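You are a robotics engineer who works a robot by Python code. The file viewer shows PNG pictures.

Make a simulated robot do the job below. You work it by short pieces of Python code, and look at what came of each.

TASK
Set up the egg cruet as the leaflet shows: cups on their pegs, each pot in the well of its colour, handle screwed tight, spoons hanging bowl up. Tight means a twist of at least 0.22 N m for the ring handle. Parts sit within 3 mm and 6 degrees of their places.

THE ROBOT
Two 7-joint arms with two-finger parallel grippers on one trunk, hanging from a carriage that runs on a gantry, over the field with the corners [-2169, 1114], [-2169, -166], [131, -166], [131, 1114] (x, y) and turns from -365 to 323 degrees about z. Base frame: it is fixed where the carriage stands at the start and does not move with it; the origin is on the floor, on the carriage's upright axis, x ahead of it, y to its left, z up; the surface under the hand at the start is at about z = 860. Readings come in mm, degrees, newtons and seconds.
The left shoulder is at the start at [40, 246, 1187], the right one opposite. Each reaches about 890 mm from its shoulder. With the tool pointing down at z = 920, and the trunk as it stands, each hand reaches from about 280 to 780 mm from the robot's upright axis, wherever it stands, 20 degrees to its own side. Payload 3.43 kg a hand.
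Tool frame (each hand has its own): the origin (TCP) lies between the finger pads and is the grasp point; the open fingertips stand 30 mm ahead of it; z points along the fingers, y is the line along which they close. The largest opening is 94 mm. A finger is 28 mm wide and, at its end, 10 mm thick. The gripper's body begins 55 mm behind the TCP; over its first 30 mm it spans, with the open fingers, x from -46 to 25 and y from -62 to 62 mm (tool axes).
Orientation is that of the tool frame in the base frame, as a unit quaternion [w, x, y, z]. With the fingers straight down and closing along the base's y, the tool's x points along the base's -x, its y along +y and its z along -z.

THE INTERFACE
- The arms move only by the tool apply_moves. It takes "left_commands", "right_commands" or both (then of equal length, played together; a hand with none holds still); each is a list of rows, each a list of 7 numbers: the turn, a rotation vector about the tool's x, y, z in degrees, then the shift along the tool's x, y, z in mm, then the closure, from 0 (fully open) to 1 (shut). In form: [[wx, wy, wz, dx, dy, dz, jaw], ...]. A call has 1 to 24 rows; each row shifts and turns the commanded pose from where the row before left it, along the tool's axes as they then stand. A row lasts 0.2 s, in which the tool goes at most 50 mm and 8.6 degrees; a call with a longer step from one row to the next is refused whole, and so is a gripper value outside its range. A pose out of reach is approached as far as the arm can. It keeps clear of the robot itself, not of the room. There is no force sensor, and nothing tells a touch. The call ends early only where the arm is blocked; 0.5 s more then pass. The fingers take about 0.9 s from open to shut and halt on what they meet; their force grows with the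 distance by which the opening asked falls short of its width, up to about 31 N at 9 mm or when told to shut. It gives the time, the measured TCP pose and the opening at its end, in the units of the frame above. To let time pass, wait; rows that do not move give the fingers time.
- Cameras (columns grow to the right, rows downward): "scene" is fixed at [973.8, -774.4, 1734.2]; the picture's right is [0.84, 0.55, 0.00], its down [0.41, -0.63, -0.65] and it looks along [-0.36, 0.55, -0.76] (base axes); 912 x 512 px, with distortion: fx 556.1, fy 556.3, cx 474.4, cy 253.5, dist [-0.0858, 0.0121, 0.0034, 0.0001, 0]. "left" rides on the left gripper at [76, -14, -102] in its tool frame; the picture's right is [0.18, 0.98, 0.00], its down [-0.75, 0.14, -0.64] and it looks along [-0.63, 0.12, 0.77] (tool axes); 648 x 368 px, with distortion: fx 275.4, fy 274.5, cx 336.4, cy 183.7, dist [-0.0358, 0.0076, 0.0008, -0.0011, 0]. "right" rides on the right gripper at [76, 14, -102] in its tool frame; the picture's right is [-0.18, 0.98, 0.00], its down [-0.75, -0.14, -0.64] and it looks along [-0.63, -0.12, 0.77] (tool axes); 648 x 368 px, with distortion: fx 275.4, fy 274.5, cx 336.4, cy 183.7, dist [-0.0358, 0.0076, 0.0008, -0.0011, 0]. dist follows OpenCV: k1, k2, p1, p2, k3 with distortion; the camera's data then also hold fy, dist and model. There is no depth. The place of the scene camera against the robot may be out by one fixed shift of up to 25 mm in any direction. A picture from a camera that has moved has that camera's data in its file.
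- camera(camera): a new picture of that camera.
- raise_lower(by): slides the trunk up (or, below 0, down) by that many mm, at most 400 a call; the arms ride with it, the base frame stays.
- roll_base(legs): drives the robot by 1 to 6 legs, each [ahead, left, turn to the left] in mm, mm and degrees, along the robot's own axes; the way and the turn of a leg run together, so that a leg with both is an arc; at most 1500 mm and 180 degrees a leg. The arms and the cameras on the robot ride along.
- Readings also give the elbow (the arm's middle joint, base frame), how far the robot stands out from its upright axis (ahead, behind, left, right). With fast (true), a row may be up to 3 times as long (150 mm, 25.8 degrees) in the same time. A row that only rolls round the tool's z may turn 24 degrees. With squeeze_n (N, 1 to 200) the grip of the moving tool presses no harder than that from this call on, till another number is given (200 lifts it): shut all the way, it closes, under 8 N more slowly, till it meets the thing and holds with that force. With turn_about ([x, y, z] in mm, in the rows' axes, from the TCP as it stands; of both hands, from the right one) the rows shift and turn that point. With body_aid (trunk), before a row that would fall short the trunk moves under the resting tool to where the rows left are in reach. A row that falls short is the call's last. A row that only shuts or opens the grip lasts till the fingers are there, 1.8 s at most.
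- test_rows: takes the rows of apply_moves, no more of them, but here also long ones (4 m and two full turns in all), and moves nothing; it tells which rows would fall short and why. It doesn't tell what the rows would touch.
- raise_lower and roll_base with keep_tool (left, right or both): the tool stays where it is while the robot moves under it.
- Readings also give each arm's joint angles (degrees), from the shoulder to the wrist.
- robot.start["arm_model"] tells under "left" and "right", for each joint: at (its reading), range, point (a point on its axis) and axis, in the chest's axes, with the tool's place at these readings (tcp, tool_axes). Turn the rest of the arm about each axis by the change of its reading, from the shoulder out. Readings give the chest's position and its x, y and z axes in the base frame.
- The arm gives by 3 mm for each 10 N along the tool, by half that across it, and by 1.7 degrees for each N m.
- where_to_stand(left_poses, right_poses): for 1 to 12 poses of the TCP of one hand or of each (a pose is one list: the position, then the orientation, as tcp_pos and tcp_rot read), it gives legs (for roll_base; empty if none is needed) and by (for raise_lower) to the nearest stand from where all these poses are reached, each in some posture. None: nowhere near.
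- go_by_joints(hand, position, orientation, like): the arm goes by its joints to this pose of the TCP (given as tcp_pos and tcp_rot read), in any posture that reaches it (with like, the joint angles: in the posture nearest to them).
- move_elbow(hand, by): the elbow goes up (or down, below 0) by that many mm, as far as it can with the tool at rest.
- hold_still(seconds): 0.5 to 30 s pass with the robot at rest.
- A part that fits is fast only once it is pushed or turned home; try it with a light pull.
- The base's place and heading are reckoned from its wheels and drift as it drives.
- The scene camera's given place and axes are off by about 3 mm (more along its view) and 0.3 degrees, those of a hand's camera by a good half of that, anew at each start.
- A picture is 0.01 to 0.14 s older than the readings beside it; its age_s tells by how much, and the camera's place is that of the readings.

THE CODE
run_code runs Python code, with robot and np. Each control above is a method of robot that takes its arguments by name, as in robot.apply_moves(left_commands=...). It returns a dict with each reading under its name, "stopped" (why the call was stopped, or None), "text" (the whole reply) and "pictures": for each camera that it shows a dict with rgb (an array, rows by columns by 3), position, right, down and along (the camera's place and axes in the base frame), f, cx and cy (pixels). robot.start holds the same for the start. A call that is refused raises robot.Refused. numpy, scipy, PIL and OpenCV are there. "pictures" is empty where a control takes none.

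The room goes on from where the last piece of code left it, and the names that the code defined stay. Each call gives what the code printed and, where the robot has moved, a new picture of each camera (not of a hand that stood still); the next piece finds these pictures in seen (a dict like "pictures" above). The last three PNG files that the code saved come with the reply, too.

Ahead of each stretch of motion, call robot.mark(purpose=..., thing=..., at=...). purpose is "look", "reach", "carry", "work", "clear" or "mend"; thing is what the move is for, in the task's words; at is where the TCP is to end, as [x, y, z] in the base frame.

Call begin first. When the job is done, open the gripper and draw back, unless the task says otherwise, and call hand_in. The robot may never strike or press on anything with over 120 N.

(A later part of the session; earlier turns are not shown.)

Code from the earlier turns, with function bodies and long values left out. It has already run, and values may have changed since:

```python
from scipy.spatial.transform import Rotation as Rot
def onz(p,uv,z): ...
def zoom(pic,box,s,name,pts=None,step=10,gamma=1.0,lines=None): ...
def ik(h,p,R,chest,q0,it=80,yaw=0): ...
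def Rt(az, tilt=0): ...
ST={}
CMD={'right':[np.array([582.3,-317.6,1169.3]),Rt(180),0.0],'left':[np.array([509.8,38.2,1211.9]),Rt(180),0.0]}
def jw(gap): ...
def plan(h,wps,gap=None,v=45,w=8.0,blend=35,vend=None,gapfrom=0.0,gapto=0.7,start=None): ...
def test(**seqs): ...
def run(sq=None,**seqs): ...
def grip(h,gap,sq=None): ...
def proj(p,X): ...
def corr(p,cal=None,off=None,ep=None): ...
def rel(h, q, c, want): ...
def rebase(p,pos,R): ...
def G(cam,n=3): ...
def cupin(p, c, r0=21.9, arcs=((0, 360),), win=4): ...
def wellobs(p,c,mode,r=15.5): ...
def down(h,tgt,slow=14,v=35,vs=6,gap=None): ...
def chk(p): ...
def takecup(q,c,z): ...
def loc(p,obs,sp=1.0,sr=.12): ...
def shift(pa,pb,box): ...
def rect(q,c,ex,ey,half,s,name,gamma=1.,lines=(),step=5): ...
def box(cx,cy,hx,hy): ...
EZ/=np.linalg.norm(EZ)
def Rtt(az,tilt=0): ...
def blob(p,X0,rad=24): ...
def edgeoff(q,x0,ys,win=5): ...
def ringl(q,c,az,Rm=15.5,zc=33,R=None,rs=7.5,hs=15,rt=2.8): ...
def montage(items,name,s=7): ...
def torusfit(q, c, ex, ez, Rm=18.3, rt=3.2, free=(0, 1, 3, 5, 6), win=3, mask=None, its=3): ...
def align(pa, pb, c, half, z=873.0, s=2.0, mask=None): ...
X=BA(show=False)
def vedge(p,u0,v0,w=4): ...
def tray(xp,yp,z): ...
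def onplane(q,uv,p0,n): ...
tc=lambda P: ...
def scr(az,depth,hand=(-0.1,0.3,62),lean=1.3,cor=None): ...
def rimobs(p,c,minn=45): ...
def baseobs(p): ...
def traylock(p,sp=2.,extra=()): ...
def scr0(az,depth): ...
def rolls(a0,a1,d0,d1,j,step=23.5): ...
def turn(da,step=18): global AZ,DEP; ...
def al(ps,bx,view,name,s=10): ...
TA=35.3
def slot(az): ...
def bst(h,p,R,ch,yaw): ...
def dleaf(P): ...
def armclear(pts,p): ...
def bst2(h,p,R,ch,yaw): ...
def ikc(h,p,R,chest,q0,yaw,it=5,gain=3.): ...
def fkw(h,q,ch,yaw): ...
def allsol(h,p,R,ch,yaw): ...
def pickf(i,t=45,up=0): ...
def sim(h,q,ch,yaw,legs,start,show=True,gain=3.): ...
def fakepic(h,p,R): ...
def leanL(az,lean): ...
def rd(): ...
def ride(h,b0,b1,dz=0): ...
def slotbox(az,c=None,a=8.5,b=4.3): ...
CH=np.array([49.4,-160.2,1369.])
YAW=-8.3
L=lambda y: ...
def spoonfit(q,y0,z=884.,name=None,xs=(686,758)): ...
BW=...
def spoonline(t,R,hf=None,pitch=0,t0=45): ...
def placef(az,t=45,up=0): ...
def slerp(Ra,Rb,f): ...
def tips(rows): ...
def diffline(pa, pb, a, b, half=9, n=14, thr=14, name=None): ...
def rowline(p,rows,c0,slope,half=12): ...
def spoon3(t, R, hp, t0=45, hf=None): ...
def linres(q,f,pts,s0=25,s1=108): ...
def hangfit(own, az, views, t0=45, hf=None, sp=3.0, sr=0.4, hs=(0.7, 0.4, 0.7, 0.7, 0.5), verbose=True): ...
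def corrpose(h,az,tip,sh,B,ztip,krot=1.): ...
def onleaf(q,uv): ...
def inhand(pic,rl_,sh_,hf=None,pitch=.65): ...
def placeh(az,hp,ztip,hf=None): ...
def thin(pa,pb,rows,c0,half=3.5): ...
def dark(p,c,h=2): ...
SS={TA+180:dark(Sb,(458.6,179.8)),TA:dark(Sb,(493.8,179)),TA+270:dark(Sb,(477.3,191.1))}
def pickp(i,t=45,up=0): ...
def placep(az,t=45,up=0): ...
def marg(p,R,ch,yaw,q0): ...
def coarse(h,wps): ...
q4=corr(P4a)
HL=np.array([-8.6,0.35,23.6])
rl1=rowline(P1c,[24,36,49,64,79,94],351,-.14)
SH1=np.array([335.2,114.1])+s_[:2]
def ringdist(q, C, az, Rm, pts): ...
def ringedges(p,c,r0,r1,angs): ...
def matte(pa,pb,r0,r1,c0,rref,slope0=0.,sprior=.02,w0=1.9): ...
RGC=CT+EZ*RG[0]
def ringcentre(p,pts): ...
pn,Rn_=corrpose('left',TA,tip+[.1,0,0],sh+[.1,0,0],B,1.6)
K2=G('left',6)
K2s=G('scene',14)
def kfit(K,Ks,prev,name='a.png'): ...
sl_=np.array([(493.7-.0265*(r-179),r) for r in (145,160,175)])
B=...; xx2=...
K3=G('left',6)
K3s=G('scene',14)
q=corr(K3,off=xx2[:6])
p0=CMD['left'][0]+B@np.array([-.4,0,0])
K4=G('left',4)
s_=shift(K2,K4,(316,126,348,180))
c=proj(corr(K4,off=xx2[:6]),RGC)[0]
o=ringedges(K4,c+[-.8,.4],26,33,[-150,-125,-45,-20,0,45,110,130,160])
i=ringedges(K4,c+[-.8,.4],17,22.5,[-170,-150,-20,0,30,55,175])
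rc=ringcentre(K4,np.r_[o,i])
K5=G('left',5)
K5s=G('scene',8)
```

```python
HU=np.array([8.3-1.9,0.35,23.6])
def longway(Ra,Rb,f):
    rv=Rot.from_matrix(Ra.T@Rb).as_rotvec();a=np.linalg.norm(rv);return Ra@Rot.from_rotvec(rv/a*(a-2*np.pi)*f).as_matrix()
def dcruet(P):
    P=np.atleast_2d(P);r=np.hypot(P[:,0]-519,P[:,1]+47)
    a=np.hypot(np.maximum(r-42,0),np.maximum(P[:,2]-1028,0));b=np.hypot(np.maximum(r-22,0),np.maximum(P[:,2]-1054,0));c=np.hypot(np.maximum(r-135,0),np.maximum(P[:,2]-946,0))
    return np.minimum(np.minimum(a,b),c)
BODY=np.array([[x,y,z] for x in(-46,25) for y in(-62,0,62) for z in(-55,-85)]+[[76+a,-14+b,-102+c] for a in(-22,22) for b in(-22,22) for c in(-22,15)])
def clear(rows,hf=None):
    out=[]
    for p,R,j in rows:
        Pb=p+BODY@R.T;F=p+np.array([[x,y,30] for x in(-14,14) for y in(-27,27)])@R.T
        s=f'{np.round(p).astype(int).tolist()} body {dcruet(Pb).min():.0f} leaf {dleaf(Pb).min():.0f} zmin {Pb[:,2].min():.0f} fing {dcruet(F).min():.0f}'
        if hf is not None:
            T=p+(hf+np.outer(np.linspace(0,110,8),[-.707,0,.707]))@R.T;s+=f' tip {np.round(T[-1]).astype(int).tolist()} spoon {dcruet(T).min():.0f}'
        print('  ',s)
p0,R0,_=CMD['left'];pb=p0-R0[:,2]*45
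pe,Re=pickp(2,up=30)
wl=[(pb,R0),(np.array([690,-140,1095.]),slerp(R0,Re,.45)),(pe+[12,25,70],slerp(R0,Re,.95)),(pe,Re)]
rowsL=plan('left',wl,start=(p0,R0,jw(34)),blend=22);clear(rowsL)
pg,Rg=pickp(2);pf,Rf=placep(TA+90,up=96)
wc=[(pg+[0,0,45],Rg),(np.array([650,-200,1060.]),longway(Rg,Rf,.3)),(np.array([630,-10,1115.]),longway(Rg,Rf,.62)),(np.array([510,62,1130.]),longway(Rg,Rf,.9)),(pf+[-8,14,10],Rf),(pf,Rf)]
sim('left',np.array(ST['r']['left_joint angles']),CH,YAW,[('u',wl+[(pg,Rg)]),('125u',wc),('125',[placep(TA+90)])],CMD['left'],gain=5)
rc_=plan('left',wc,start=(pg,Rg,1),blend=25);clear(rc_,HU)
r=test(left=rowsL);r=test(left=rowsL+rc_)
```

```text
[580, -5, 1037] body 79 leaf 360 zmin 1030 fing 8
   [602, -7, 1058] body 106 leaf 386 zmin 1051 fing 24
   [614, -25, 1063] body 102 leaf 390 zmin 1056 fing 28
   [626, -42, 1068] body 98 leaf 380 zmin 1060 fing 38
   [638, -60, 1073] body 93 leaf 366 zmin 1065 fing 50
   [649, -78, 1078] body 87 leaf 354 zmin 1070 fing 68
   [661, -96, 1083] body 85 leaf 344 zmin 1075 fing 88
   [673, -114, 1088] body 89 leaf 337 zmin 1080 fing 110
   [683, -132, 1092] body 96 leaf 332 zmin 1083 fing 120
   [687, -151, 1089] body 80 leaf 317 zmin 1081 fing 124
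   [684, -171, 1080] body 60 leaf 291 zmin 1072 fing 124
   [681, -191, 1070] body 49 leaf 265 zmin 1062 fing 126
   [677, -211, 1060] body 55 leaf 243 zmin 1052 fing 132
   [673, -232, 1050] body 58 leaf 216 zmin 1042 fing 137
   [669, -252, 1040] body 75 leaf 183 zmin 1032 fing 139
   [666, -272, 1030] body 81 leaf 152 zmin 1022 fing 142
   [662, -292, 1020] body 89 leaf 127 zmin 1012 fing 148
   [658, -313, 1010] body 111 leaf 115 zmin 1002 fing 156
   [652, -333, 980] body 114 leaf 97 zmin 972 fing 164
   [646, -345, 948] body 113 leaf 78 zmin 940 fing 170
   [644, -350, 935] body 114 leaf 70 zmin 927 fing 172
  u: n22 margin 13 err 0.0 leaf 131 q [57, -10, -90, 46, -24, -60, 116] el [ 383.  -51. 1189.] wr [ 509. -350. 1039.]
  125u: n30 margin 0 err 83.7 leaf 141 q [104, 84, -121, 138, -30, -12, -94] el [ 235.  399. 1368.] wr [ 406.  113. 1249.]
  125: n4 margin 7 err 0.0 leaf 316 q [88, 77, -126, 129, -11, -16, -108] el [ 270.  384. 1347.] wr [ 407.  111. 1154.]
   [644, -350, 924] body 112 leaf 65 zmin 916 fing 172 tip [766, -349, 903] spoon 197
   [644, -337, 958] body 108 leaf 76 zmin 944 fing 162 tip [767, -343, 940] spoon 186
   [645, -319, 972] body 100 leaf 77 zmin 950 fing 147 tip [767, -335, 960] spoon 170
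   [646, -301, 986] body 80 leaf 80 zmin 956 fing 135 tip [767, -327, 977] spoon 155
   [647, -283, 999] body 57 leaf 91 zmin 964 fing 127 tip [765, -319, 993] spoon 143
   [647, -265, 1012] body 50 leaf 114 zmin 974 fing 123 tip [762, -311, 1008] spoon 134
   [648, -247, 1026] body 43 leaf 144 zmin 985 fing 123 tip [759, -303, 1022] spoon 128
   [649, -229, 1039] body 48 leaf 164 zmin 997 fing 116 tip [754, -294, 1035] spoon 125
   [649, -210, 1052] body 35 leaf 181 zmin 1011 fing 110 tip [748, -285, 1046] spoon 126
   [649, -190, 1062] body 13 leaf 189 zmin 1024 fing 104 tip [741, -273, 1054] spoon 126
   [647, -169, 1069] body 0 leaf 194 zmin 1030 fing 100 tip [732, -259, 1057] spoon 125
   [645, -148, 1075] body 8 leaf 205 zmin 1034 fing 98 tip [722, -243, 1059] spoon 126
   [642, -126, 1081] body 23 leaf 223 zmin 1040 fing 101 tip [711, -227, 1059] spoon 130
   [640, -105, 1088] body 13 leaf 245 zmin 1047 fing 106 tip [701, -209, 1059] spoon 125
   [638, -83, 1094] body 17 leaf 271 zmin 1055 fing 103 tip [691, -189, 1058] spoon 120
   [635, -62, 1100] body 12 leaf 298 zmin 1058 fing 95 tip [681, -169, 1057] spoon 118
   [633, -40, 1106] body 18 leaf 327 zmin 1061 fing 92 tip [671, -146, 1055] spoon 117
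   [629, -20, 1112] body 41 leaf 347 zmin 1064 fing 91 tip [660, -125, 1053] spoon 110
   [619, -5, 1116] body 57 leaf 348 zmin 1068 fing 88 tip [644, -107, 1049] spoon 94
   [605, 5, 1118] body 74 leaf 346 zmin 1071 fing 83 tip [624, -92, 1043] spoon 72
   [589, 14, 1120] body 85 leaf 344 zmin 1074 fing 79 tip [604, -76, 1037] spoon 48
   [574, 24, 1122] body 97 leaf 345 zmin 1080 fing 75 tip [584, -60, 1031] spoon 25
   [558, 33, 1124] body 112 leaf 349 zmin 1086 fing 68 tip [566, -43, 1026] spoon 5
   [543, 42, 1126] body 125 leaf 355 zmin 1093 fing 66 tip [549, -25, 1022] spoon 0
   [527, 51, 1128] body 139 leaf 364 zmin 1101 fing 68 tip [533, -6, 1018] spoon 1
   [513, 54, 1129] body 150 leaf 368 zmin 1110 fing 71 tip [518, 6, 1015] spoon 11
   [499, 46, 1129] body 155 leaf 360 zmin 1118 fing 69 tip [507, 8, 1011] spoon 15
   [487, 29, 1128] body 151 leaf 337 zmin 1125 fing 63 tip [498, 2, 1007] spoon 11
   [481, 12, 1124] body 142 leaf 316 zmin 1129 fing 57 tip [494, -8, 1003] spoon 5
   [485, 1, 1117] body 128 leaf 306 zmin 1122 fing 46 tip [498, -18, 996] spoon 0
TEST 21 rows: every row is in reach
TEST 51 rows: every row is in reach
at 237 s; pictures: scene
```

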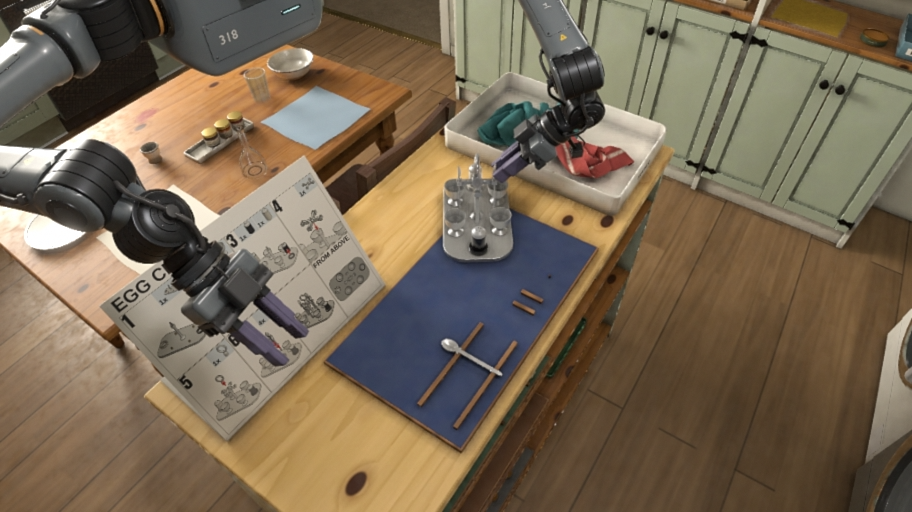

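```python
qg=ik('left',pg,Rg,CH,[57,-10,-90,46,-24,-60,116],it=12,yaw=YAW)[0]
def evalc(wc,ch=CH,show=False):
    rows=plan('left',wc,start=(pg,Rg,1),blend=25);q=ikc('left',pg,Rg,ch,qg,YAW,it=10)[0];mm=99;ee=0;cb=999;cs=999
    for k,(p,R,j) in enumerate(rows):
        q,e,m,pts=ikc('left',p,R,ch,q,YAW,gain=6,it=6);mm=min(mm,m);ee=max(ee,e)
        b=dcruet(p+BODY@R.T).min();T=p+(HU+np.outer(np.linspace(0,110,8),[-.707,0,.707]))@R.T;s=dcruet(T).min();cb=min(cb,b)
        if k<len(rows)-4: cs=min(cs,s)
        if show: print(np.round(p).astype(int).tolist(),'q',np.round(q).astype(int).tolist(),f'e{e:.1f} body {b:.0f} spoon {s:.0f} tip',np.round(T[-1]).astype(int).tolist())
    return len(rows),round(mm),round(ee,1),round(cb),round(cs)
def mk(a,b,c,fa,fb,fc):
    return [(pg+[0,0,50],Rg),(np.array(a,float),longway(Rg,Rf,fa)),(np.array(b,float),longway(Rg,Rf,fb)),(np.array(c,float),longway(Rg,Rf,fc)),(pf+[-10,16,14],Rf),(pf,Rf)]
C={'far':mk((685,-220,1085),(665,0,1130),(525,100,1135),.4,.72,.93),
   'far2':mk((670,-260,1085),(660,-40,1130),(530,90,1135),.55,.8,.96),
   'top':mk((640,-260,1110),(570,-110,1180),(480,20,1185),.45,.75,.95),
   'top2':mk((630,-280,1100),(560,-130,1165),(470,20,1180),.3,.6,.85),
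   'near':mk((600,-270,1080),(440,-130,1130),(425,0,1135),.4,.7,.92)}
for k,w in C.items(): print(k,evalc(w),evalc(w,CH+[0,0,70]))
evalc(C['far2'],show=True)
```

```text
far (31, 0, np.float64(0.0), 37, 40) (31, 0, np.float64(12.5), 37, 40)
far2 (31, 1, np.float64(0.0), 50, 36) (31, 0, np.float64(0.0), 50, 36)
top (30, 0, np.float64(8.8), 68, 15) (30, 0, np.float64(51.7), 68, 15)
top2 (30, 0, np.float64(59.5), 62, 21) (30, 0, np.float64(443.8), 62, 21)
near (30, 0, np.float64(356.3), 48, 43) (30, 0, np.float64(373.1), 48, 43)
[644, -350, 924] q [57, -8, -87, 51, -26, -63, 115] e0.0 body 112 spoon 197 tip [766, -349, 903]
[645, -346, 957] q [59, -6, -85, 57, -30, -67, 113] e0.0 body 116 spoon 194 tip [768, -351, 939]
[647, -340, 969] q [61, -4, -88, 61, -32, -68, 110] e0.0 body 116 spoon 189 tip [769, -355, 956]
[648, -334, 977] q [63, -2, -92, 64, -33, -68, 108] e0.0 body 111 spoon 185 tip [769, -359, 969]
[650, -328, 986] q [66, -1, -96, 67, -34, -68, 105] e0.0 body 94 spoon 181 tip [769, -364, 980]
[652, -322, 995] q [69, 0, -100, 70, -34, -67, 102] e0.0 body 80 spoon 179 tip [767, -368, 991]
[654, -316, 1003] q [72, 1, -104, 73, -34, -67, 99] e0.0 body 71 spoon 177 tip [764, -372, 1000]
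[655, -310, 1012] q [76, 2, -109, 76, -34, -66, 96] e0.0 body 68 spoon 176 tip [761, -375, 1008]
[657, -304, 1020] q [80, 3, -114, 79, -32, -64, 93] e0.0 body 61 spoon 176 tip [756, -378, 1015]
[659, -298, 1029] q [84, 3, -119, 82, -30, -63, 89] e0.0 body 57 spoon 177 tip [751, -381, 1021]
[660, -293, 1038] q [89, 3, -125, 85, -27, -61, 85] e0.0 body 62 spoon 178 tip [746, -382, 1026]
[662, -287, 1046] q [93, 3, -130, 88, -23, -60, 80] e0.0 body 73 spoon 180 tip [740, -382, 1030]
[664, -281, 1055] q [97, 3, -135, 90, -19, -58, 74] e0.0 body 75 spoon 183 tip [733, -381, 1033]
[666, -275, 1063] q [101, 3, -139, 93, -13, -56, 67] e0.0 body 76 spoon 186 tip [727, -379, 1035]
[667, -269, 1072] q [103, 3, -143, 95, -6, -54, 58] e0.0 body 85 spoon 190 tip [721, -375, 1037]
[669, -260, 1080] q [105, 6, -145, 96, 1, -52, 45] e0.0 body 100 spoon 191 tip [714, -367, 1038]
[669, -243, 1088] q [106, 11, -146, 99, 8, -49, 30] e0.0 body 105 spoon 188 tip [707, -350, 1038]
[668, -212, 1095] q [105, 19, -145, 103, 14, -44, 12] e0.0 body 93 spoon 179 tip [699, -317, 1036]
[666, -180, 1101] q [105, 28, -143, 105, 17, -37, -3] e0.0 body 65 spoon 168 tip [691, -282, 1034]
[665, -148, 1108] q [105, 36, -141, 108, 16, -31, -16] e0.0 body 50 spoon 149 tip [684, -245, 1033]
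[663, -116, 1114] q [105, 44, -139, 109, 12, -24, -27] e0.0 body 51 spoon 125 tip [678, -207, 1031]
[662, -85, 1121] q [107, 50, -138, 110, 8, -17, -37] e0.0 body 73 spoon 104 tip [673, -169, 1030]
[659, -53, 1127] q [108, 57, -136, 111, 3, -10, -46] e0.0 body 89 spoon 91 tip [667, -129, 1030]
[642, -22, 1131] q [110, 64, -135, 114, -3, -5, -56] e0.0 body 96 spoon 81 tip [648, -90, 1027]
[613, 7, 1132] q [112, 72, -134, 118, -10, -2, -67] e0.0 body 101 spoon 57 tip [618, -51, 1023]
[583, 37, 1133] q [114, 80, -133, 122, -18, 0, -78] e0.0 body 116 spoon 36 tip [589, -12, 1019]
[554, 66, 1134] q [116, 88, -130, 125, -28, 3, -89] e0.0 body 145 spoon 44 tip [561, 28, 1016]
[520, 76, 1134] q [116, 94, -127, 130, -35, 2, -97] e0.0 body 168 spoon 53 tip [530, 48, 1014]
[493, 41, 1133] q [114, 92, -126, 136, -35, -5, -96] e0.0 body 161 spoon 25 tip [505, 18, 1011]
[479, 11, 1126] q [111, 87, -126, 139, -33, -11, -95] e0.0 body 143 spoon 5 tip [493, -8, 1004]
[485, 1, 1117] q [108, 84, -125, 138, -30, -12, -94] e0.0 body 128 spoon 0 tip [498, -18, 996]
at 237 s; pictures: none, as the robot has not moved
```

```python
robot.mark(purpose='clear',thing='spoon',at=[float(v) for v in pb])
grip('left',34)
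robot.mark(purpose='reach',thing='spoon',at=[float(v) for v in pickp(2)[0]])
run(left=rowsL)
P2a=G('left',6);S9=G('scene',10)
q=corr(P2a);E=[BW[2]+[.5+16.6*np.cos(a),11*np.sin(a),0] for a in np.linspace(0,2*np.pi,40)]
rails=[[np.array([x,y,882]) for x,y in [(747.2,-275.8),(754.6,-275.8),(754.5,-470.1),(747.2,-470.2),(747.2,-275.8)]],[np.array([x,y,882]) for x,y in [(673.7,-275.8),(681.1,-275.8),(681,-470.1),(673.7,-470.2),(673.7,-275.8)]]]
zoom(P2a,(120,0,560,210),3.5,'a.png',lines=[proj(q,E)]+[proj(q,np.vstack([np.linspace(r[i],r[i+1],8) for i in range(4)])) for r in rails],step=20)
zoom(S9,(435,140,525,270),8,'b.png')
```

```text
left cmd [ 568.9  -13.1 1022.6] err [-1.1  0.5 -0.7] [-0.25, -0.35, -0.19] gap 33.9 q [93, 28, -128, 64, -66, 61, -13] el [ 450.  168. 1367.] ch [49.0, -161.9, 1370.0] t 237.4
left cmd [ 643.8 -349.5  934.7] err [-1.5  0.1  0.2] [0.07, -0.03, -0.47] gap 33.9 q [57, -8, -86, 53, -27, -64, 115] el [ 388.  -38. 1193.] ch [49.3, -161.1, 1369.2] t 242.1
at 242 s; pictures: scene, left, a.png, b.png
```

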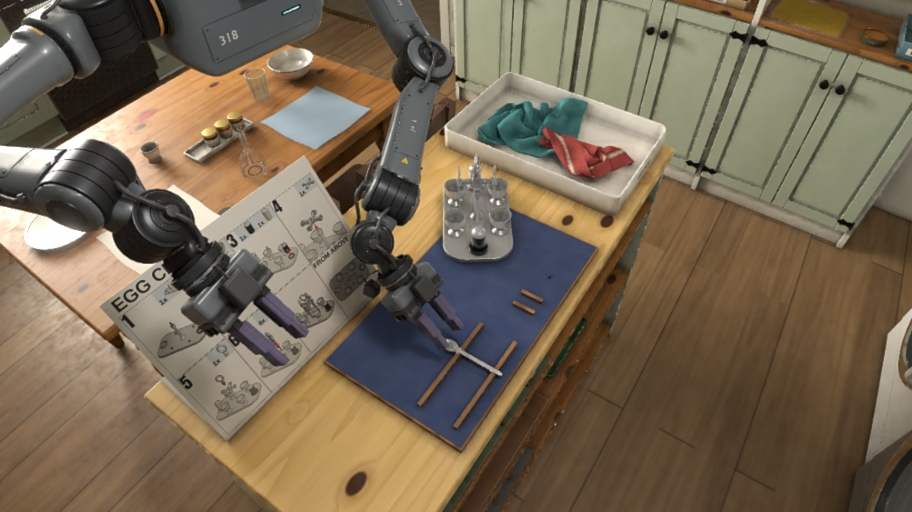

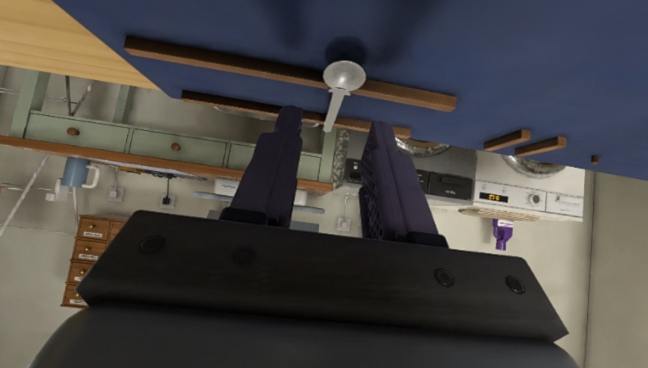

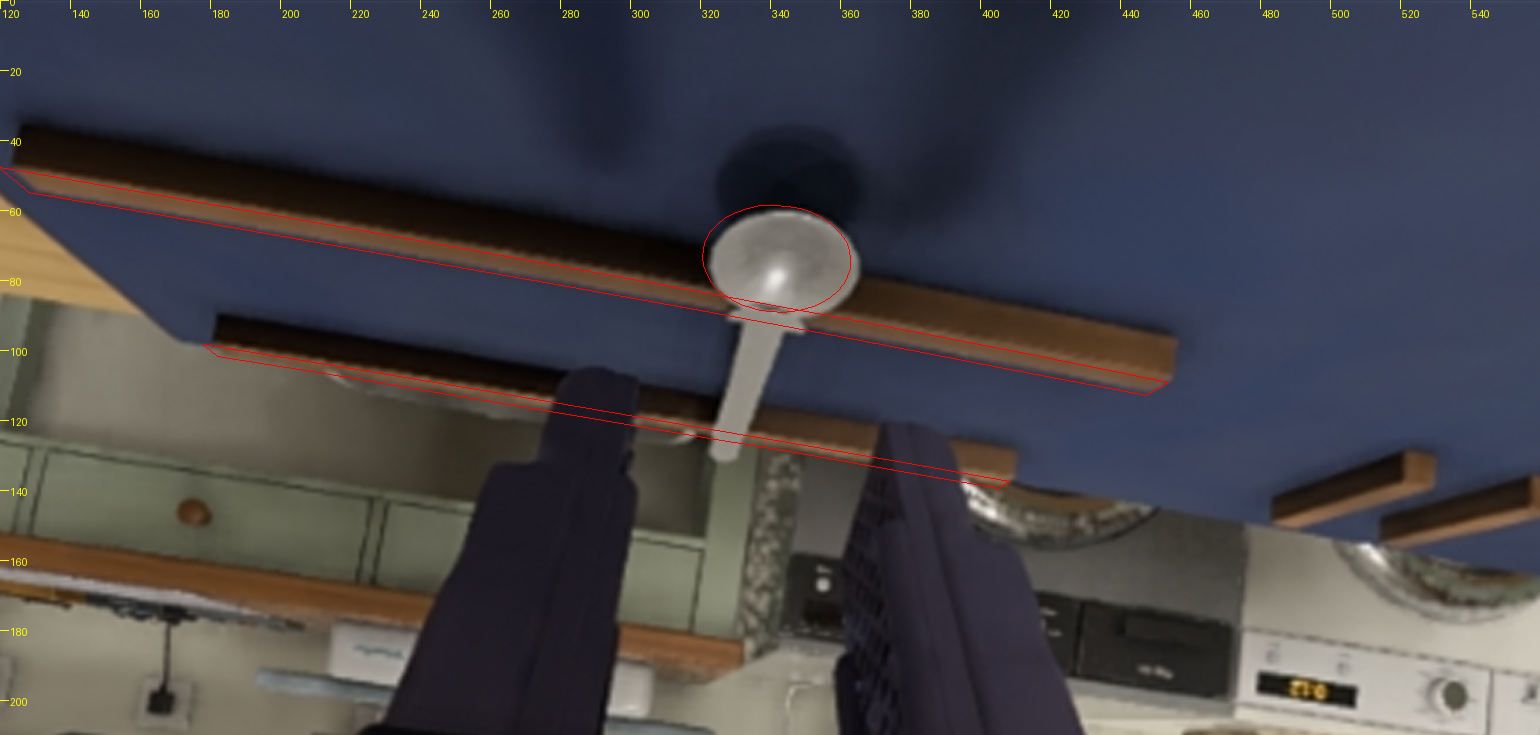

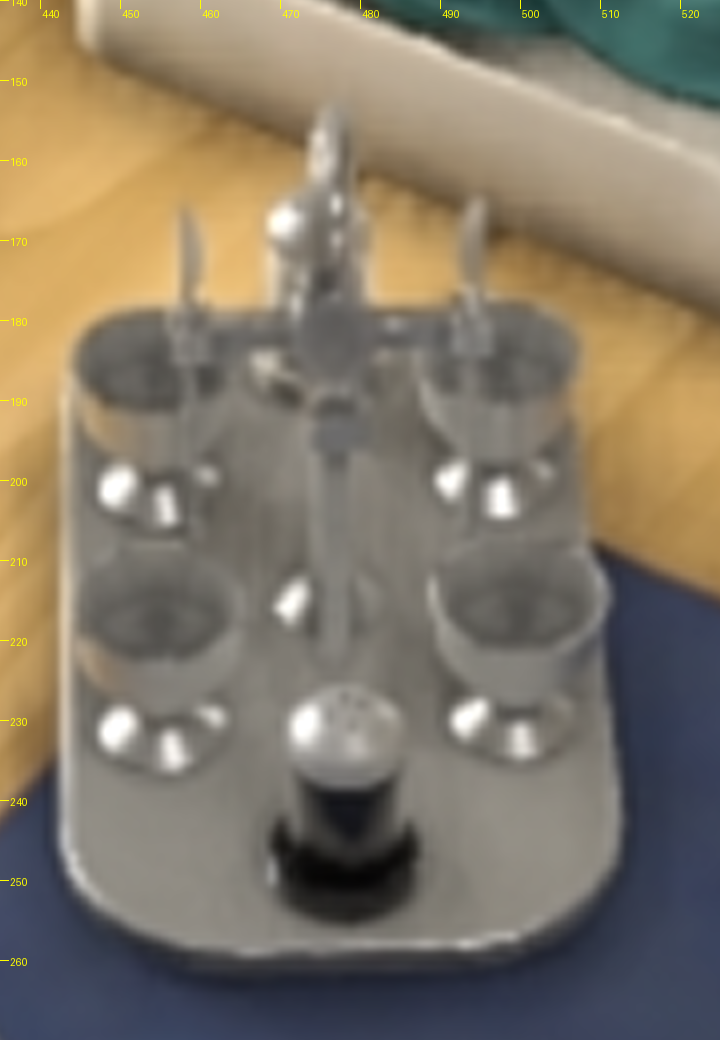

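```python
print(onz(q4,[(137.4,162.3),(137.6,170.4)],882).round(1).tolist())
montage([(P2a,(115,28,145,62),None),(P2a,(172,82,200,108),None),(P2a,(436,88,464,120),None),(P2a,(395,120,420,146),None)],'a.png',s=14)
zoom(P2a,(305,50,380,140),11,'b.png',step=5)
zoom(P2a,(475,120,575,165),14,'c.png',step=5)
```

```text
[[681.4, -276.7, 882.0], [674.7, -276.5, 882.0]]
at 242 s; pictures: a.png, b.png, c.png
```

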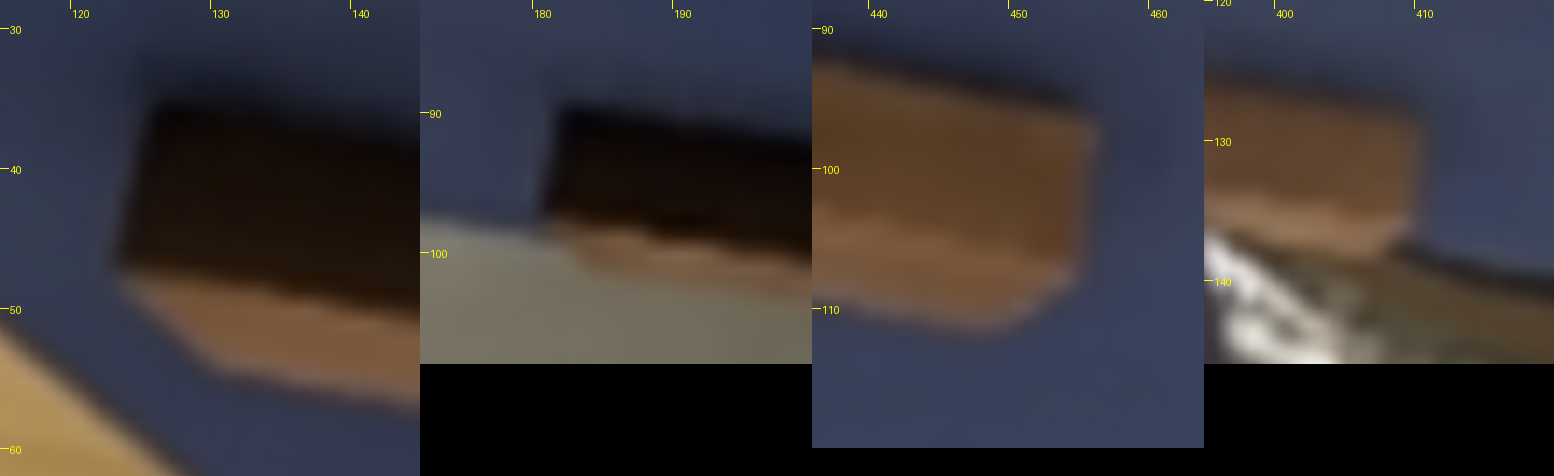

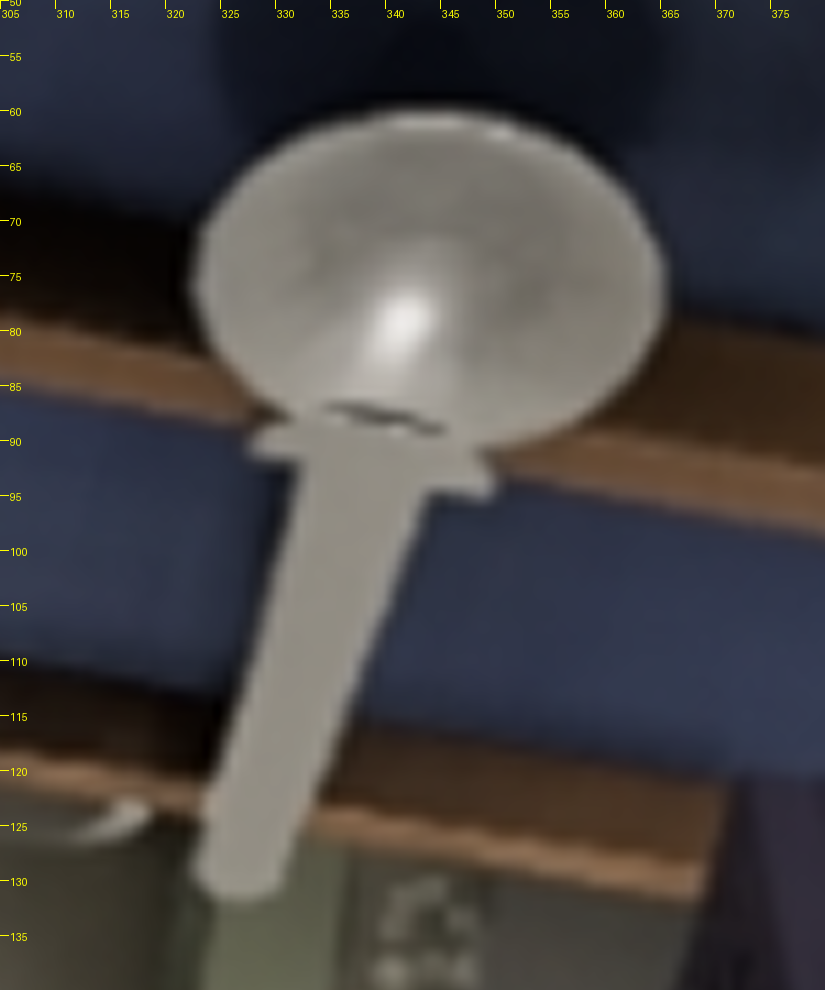

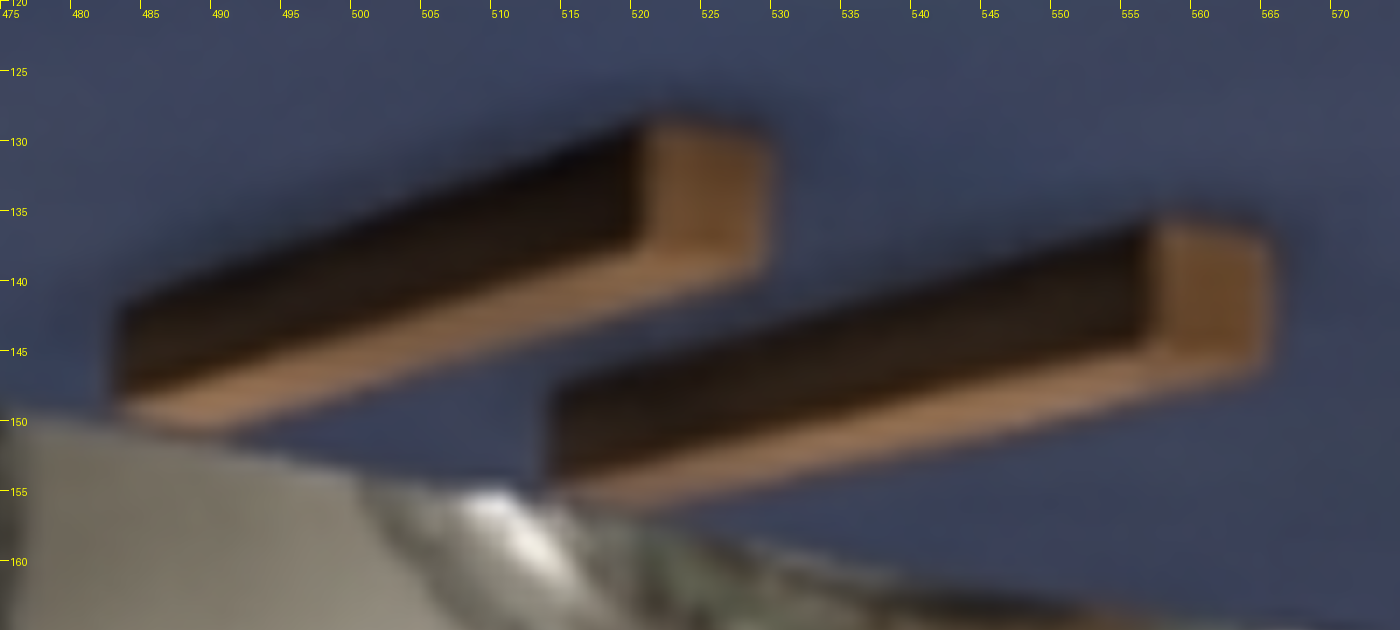

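```python
A_=lambda *v:np.array(v,float)
ob=[(A_(674,-470.1,882),(123.2,47.3)),(A_(681.5,-470.1,882),(130.6,54.3)),(A_(674,-276,882),(455,107.6)),(A_(681.5,-276,882),(449.2,111.6)),
    (A_(747,-470.1,882),(180.6,97.5)),(A_(747,-276,882),(410,135.6)),(A_(754.5,-276,882),(407.3,138.4)),
    (X['sW'],(525,138.5)),(X['nW'],(561.1,145.8)),(X['sE'],(486.5,150)),(A_(677.6,-349.1,885),(338.6,93.2)),(A_(766.2,-348.7,885),(326.6,131.8))]
q=loc(P2a,ob,sp=2.5,sr=.4)
t,R=q['tcp'];OFFU=t-CMD['left'][0];DU=R@CMD['left'][1].T
print('true-cmd',OFFU.round(2).tolist(),np.degrees(Rot.from_matrix(DU).as_rotvec()).round(2).tolist())
for z in (883.5,885): print(z,onz(q,[(322.6,75.5),(365.5,76),(344,60.2)],z).round(1).tolist())
qs=corr(S9);L=lambda y:[t+R@np.array([x,y,z]) for x,z in [(-14.7,-20),(-14.7,30),(12.8,30),(12.8,-20)]]
zoom(S9,(405,295,475,365),13,'a.png',lines=[proj(qs,L(y)) for y in (17.3,-26.6)],gamma=.8,step=5,pts=proj(qs,[A_(677.6,-349.1,885),BW[2]]))
```

```text
loc off [0.05, -0.18, -0.14, -0.04, -1.16, 0.88] res [-0.1, -0.1, 0.7, 0.2, 0.4, 0.3, -0.1, 0.2, -0.2, 0.0, 0.0, 0.6, -0.5, -0.2, 0.1, 0.0, 0.5, -0.7, -0.6, 0.3, -0.1, -0.3, -0.4, -0.4]
true-cmd [-1.51, -0.31, 0.88] [0.05, -0.18, -0.15]
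883.5 [[662.4, -360.1, 883.5], [654.0, -338.2, 883.5], [642.9, -351.3, 883.5]]
885 [[659.3, -360.1, 885.0], [651.1, -338.7, 885.0], [640.3, -351.5, 885.0]]
at 242 s; pictures: a.png
```

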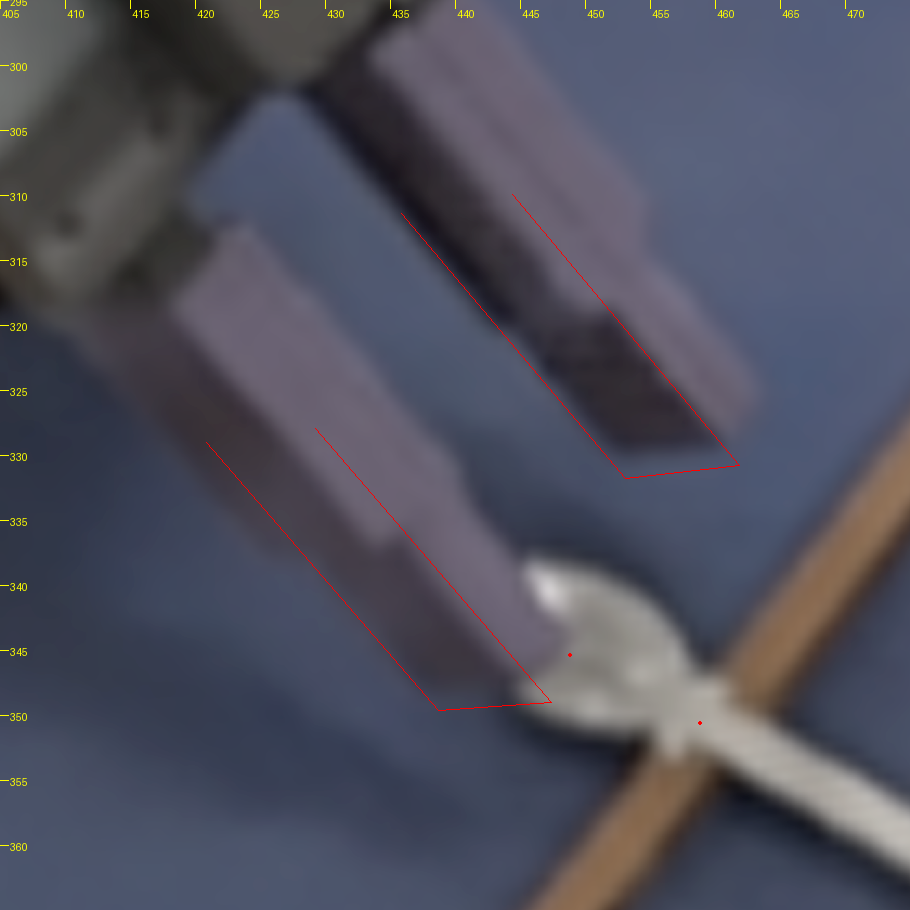

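```python
HU=np.array([6.8,0.35,23.2]);BW[2]=np.array([656.2,-349.2,883.5])
Rg=Rt(180.3,-45);tgt=BW[2]-Rg@HU-OFFU+[0,0,-.1];Rc_=DU.T@Rg;print(tgt)
robot.mark(purpose='reach',thing='spoon',at=[float(v) for v in tgt])
rows=down('left',tgt,slow=12);R0=CMD['left'][1]
rows=[(p,slerp(R0,Rc_,min(1,(k+1)/2)),j) for k,(p,R,j) in enumerate(rows)]
run(left=rows)
P2b=G('left',6)
q=corr(P2b,off=P2a['off']);E=[BW[2]+[.3+16.6*np.cos(a),11*np.sin(a),1.3] for a in np.linspace(0,2*np.pi,40)]
zoom(P2b,(260,80,410,210),7,'a.png',lines=[proj(q,E)],gamma=.7)
S2b=G('scene',8);zoom(S2b,(415,310,480,375),13,'b.png',gamma=.8,step=5)
```

```text
[ 646.1 -349.3  903.7]
left cmd [ 646.1 -349.3  903.7] err [-2.9 -0.5  0.1] [0.0, -0.36, -0.35] gap 33.9 q [56, -11, -89, 45, -22, -60, 114] el [ 380.  -52. 1186.] ch [49.3, -161.2, 1369.2] t 243.3
at 243 s; pictures: scene, left, a.png, b.png
```

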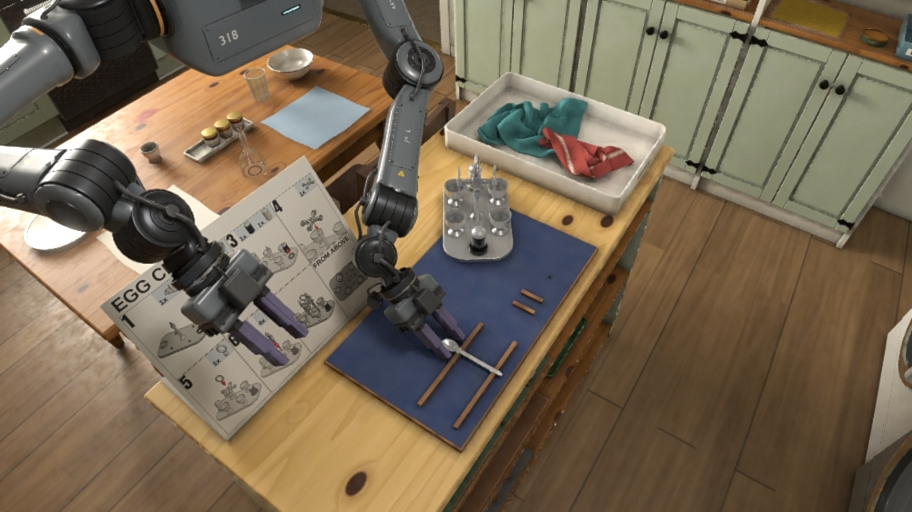

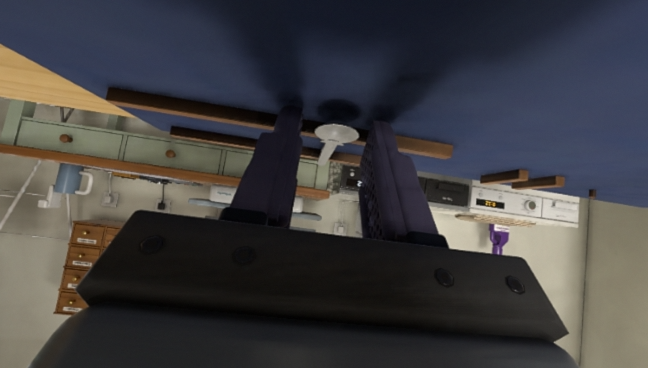

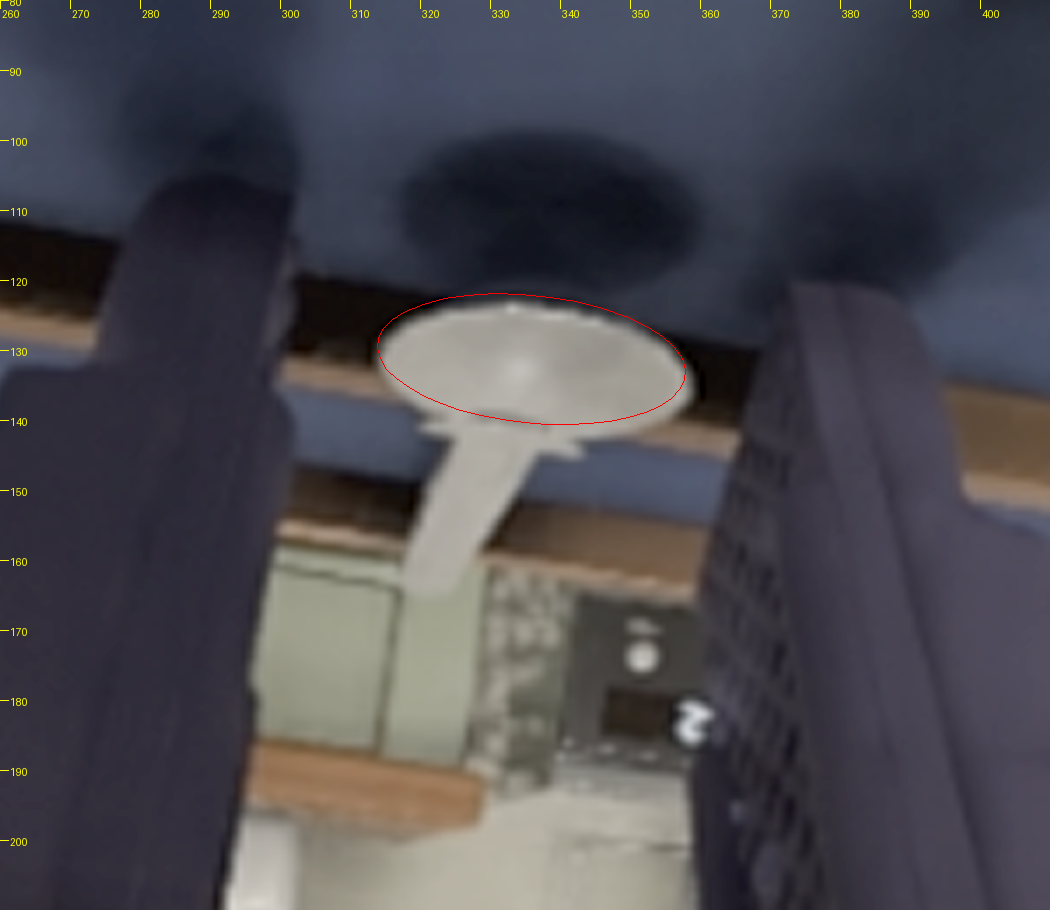

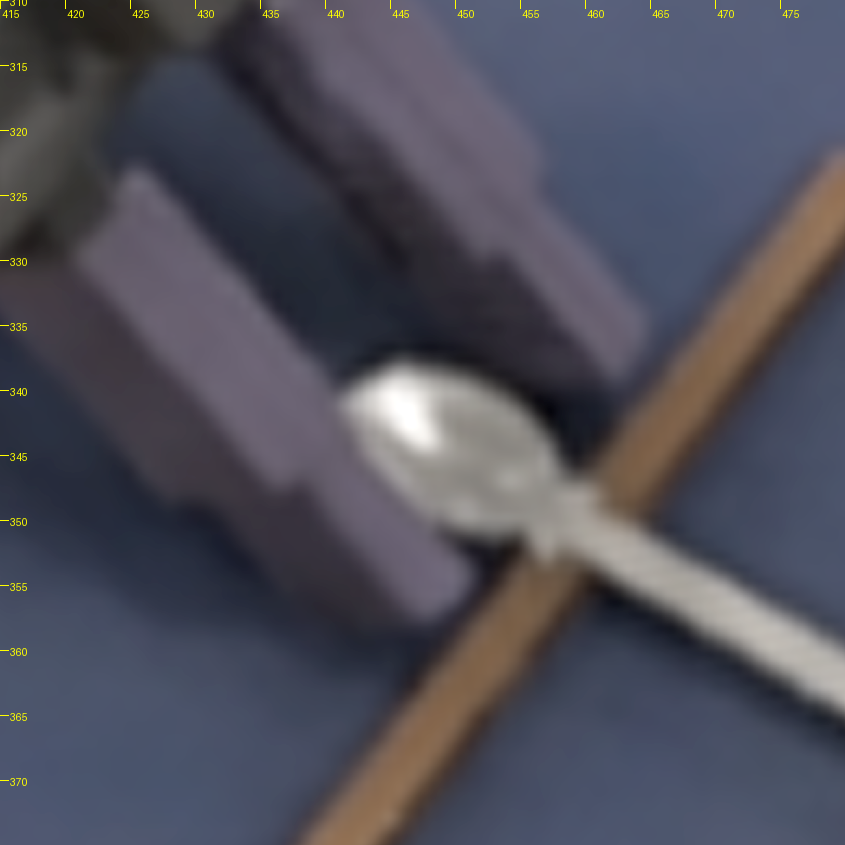

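```python
grip('left',0,sq=7)
P2c=G('left',8)
ob=[(A_(674,-470.1,882),None)]
zoom(P2c,(300,115,370,180),14,'a.png',step=5)
q=corr(P2c,off=P2a['off'])
print(proj(q,[A_(677.6,-349.1,885),A_(766.2,-348.7,885),A_(766.2,-348.7,883.5),A_(766.2,-348.7,882)]).round(1).tolist())
pf,Rf=placep(TA+90,up=96)
pg,Rg,_=CMD['left']
wc=mk((670,-260,1085),(660,-40,1130),(530,90,1135),.55,.8,.96)
rows=plan('left',wc,blend=25,vend=.25);print(len(rows))
r=test(left=rows[:24]);r=test(left=rows)
```

```text
left cmd [ 646.1 -349.3  903.7] err [-2.7 -0.3  0.1] [0.0, -0.36, -0.35] gap 20.7 q [56, -10, -89, 45, -22, -60, 114] el [ 378.  -49. 1186.] ch [49.3, -161.2, 1369.1] t 244.7
[[331.0, 142.1], [320.2, 164.3], [320.5, 162.6], [320.7, 161.0]]
32
TEST 24 rows: every row is in reach
TEST 32 rows: every row is in reach
at 245 s; pictures: scene, left, a.png
```

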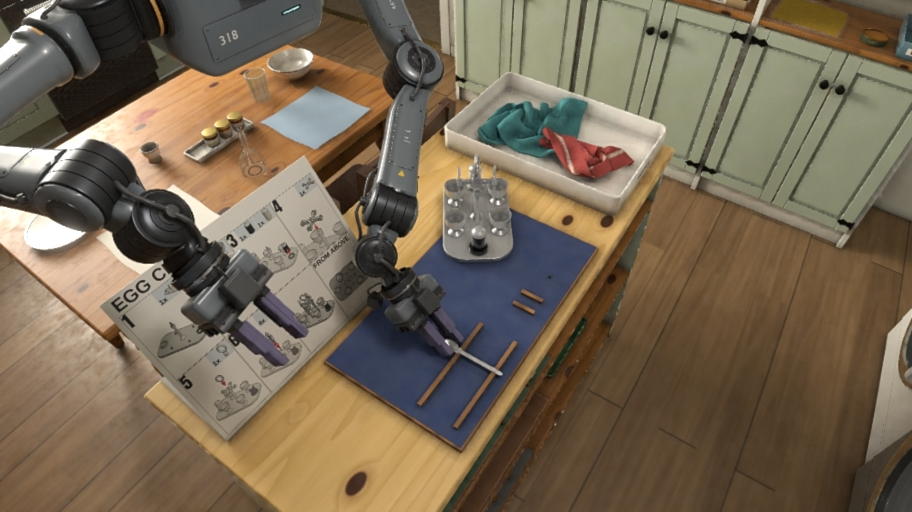

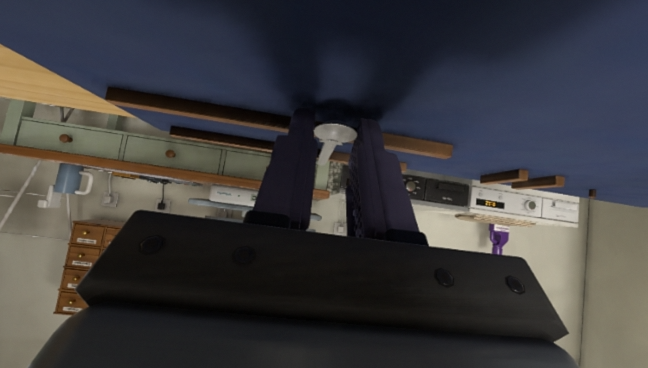

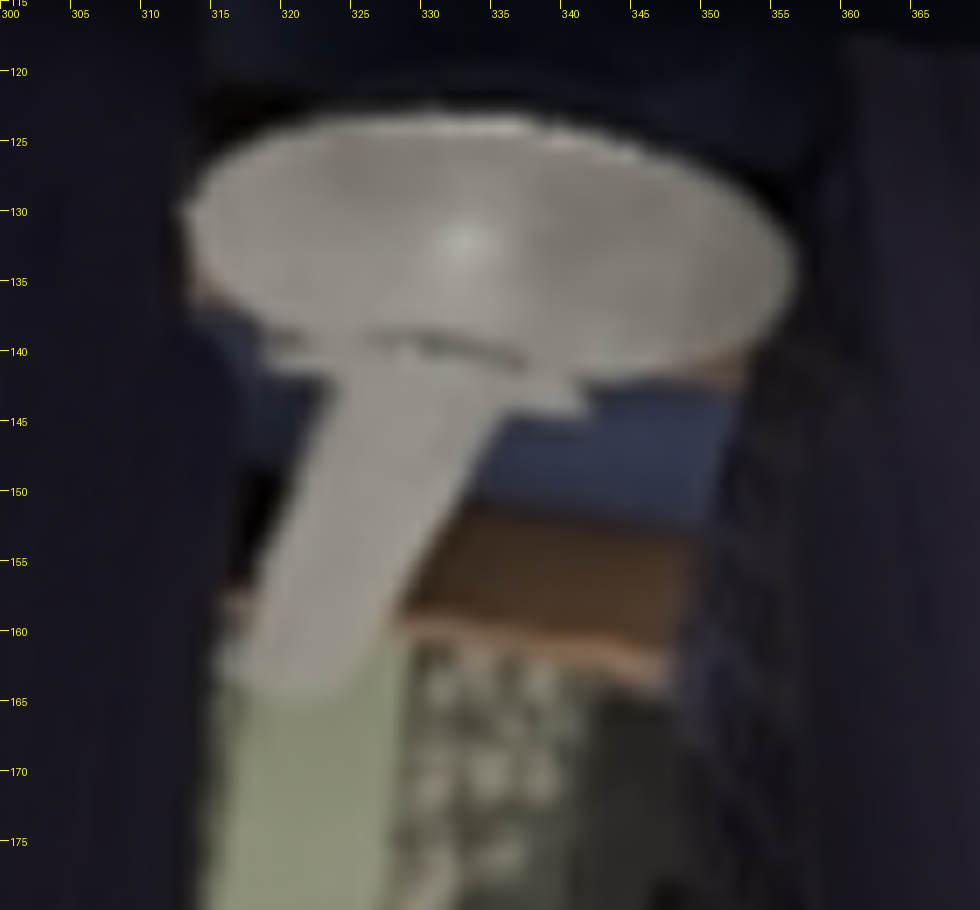

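```python
pf,Rf=placep(TA+90,up=96.5);pf=pf-np.array([-1.4,.5,0])
w1=[(pg+[0,0,50],Rg),(np.array([670,-260,1085.]),longway(Rg,Rf,.55)),(np.array([662,-30,1130.]),longway(Rg,Rf,.80))]
r1=plan('left',w1,blend=25,w=8.45,vend=.8)
w2=[(np.array([535,92,1135.]),longway(Rg,Rf,.96)),(pf+[-10,16,14],Rf),(pf,Rf)]
r2=plan('left',w2,blend=25,vend=.25,start=r1[-1]);print(len(r1),len(r2))
cb=[dcruet(p+BODY@R.T).min() for p,R,j in r1+r2];cs=[dcruet(p+(HU+np.outer(np.linspace(0,110,8),[-.707,0,.707]))@R.T).min() for p,R,j in r1+r2]
print(np.round(cb).astype(int).tolist(),np.round(cs).astype(int).tolist())
r=test(left=r1)
if 'every row' in r['text'] and min(cb)>30 and len(r1)<=24:
    robot.mark(purpose='carry',thing='spoon',at=[float(v) for v in placep(TA+90)[0]])
    ok=run(sq=10,left=r1)
    M0=G('left',6);zoom(M0,(300,115,370,180),14,'a.png',step=5)
    r=test(left=r2)
    if ok and 'every row' in r['text']:
        run(left=r2)
        M1=G('left',8);M1s=G('scene',10);q=corr(M1)
        zoom(M1,(300,115,370,190),14,'b.png',step=5,lines=[proj(q,slotbox(TA+90))])
        zoom(M1,(230,60,440,215),5,'c.png',lines=[proj(q,slotbox(TA+90*k)) for k in range(4)])
```

```text
23 9
[113, 116, 116, 110, 93, 79, 70, 68, 59, 58, 65, 79, 74, 80, 93, 106, 95, 71, 52, 50, 73, 91, 100, 100, 102, 113, 139, 167, 162, 153, 137, 127] [197, 194, 189, 185, 181, 178, 177, 176, 176, 177, 179, 181, 184, 188, 191, 190, 181, 171, 153, 127, 105, 92, 88, 83, 67, 44, 46, 60, 33, 14, 1, 0]
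TEST 23 rows: every row is in reach
left cmd [ 662.  -30. 1130.] err [-0.6  0.5  0.4] [0.06, -0.17, -0.44] gap 20.6 q [113, 57, -142, 110, 5, -5, -48] el [ 356.  319. 1425.] ch [49.2, -159.3, 1372.7] t 249.8
TEST 9 rows: every row is in reach
left cmd [ 486.3    0.8 1117.3] err [-1.1  2.  -1.7] [-0.05, -0.02, -0.39] gap 20.6 q [108, 83, -125, 138, -29, -12, -95] el [ 236.  399. 1374.] ch [48.1, -159.8, 1369.5] t 251.9
at 252 s; pictures: scene, left, a.png, b.png, c.png
```

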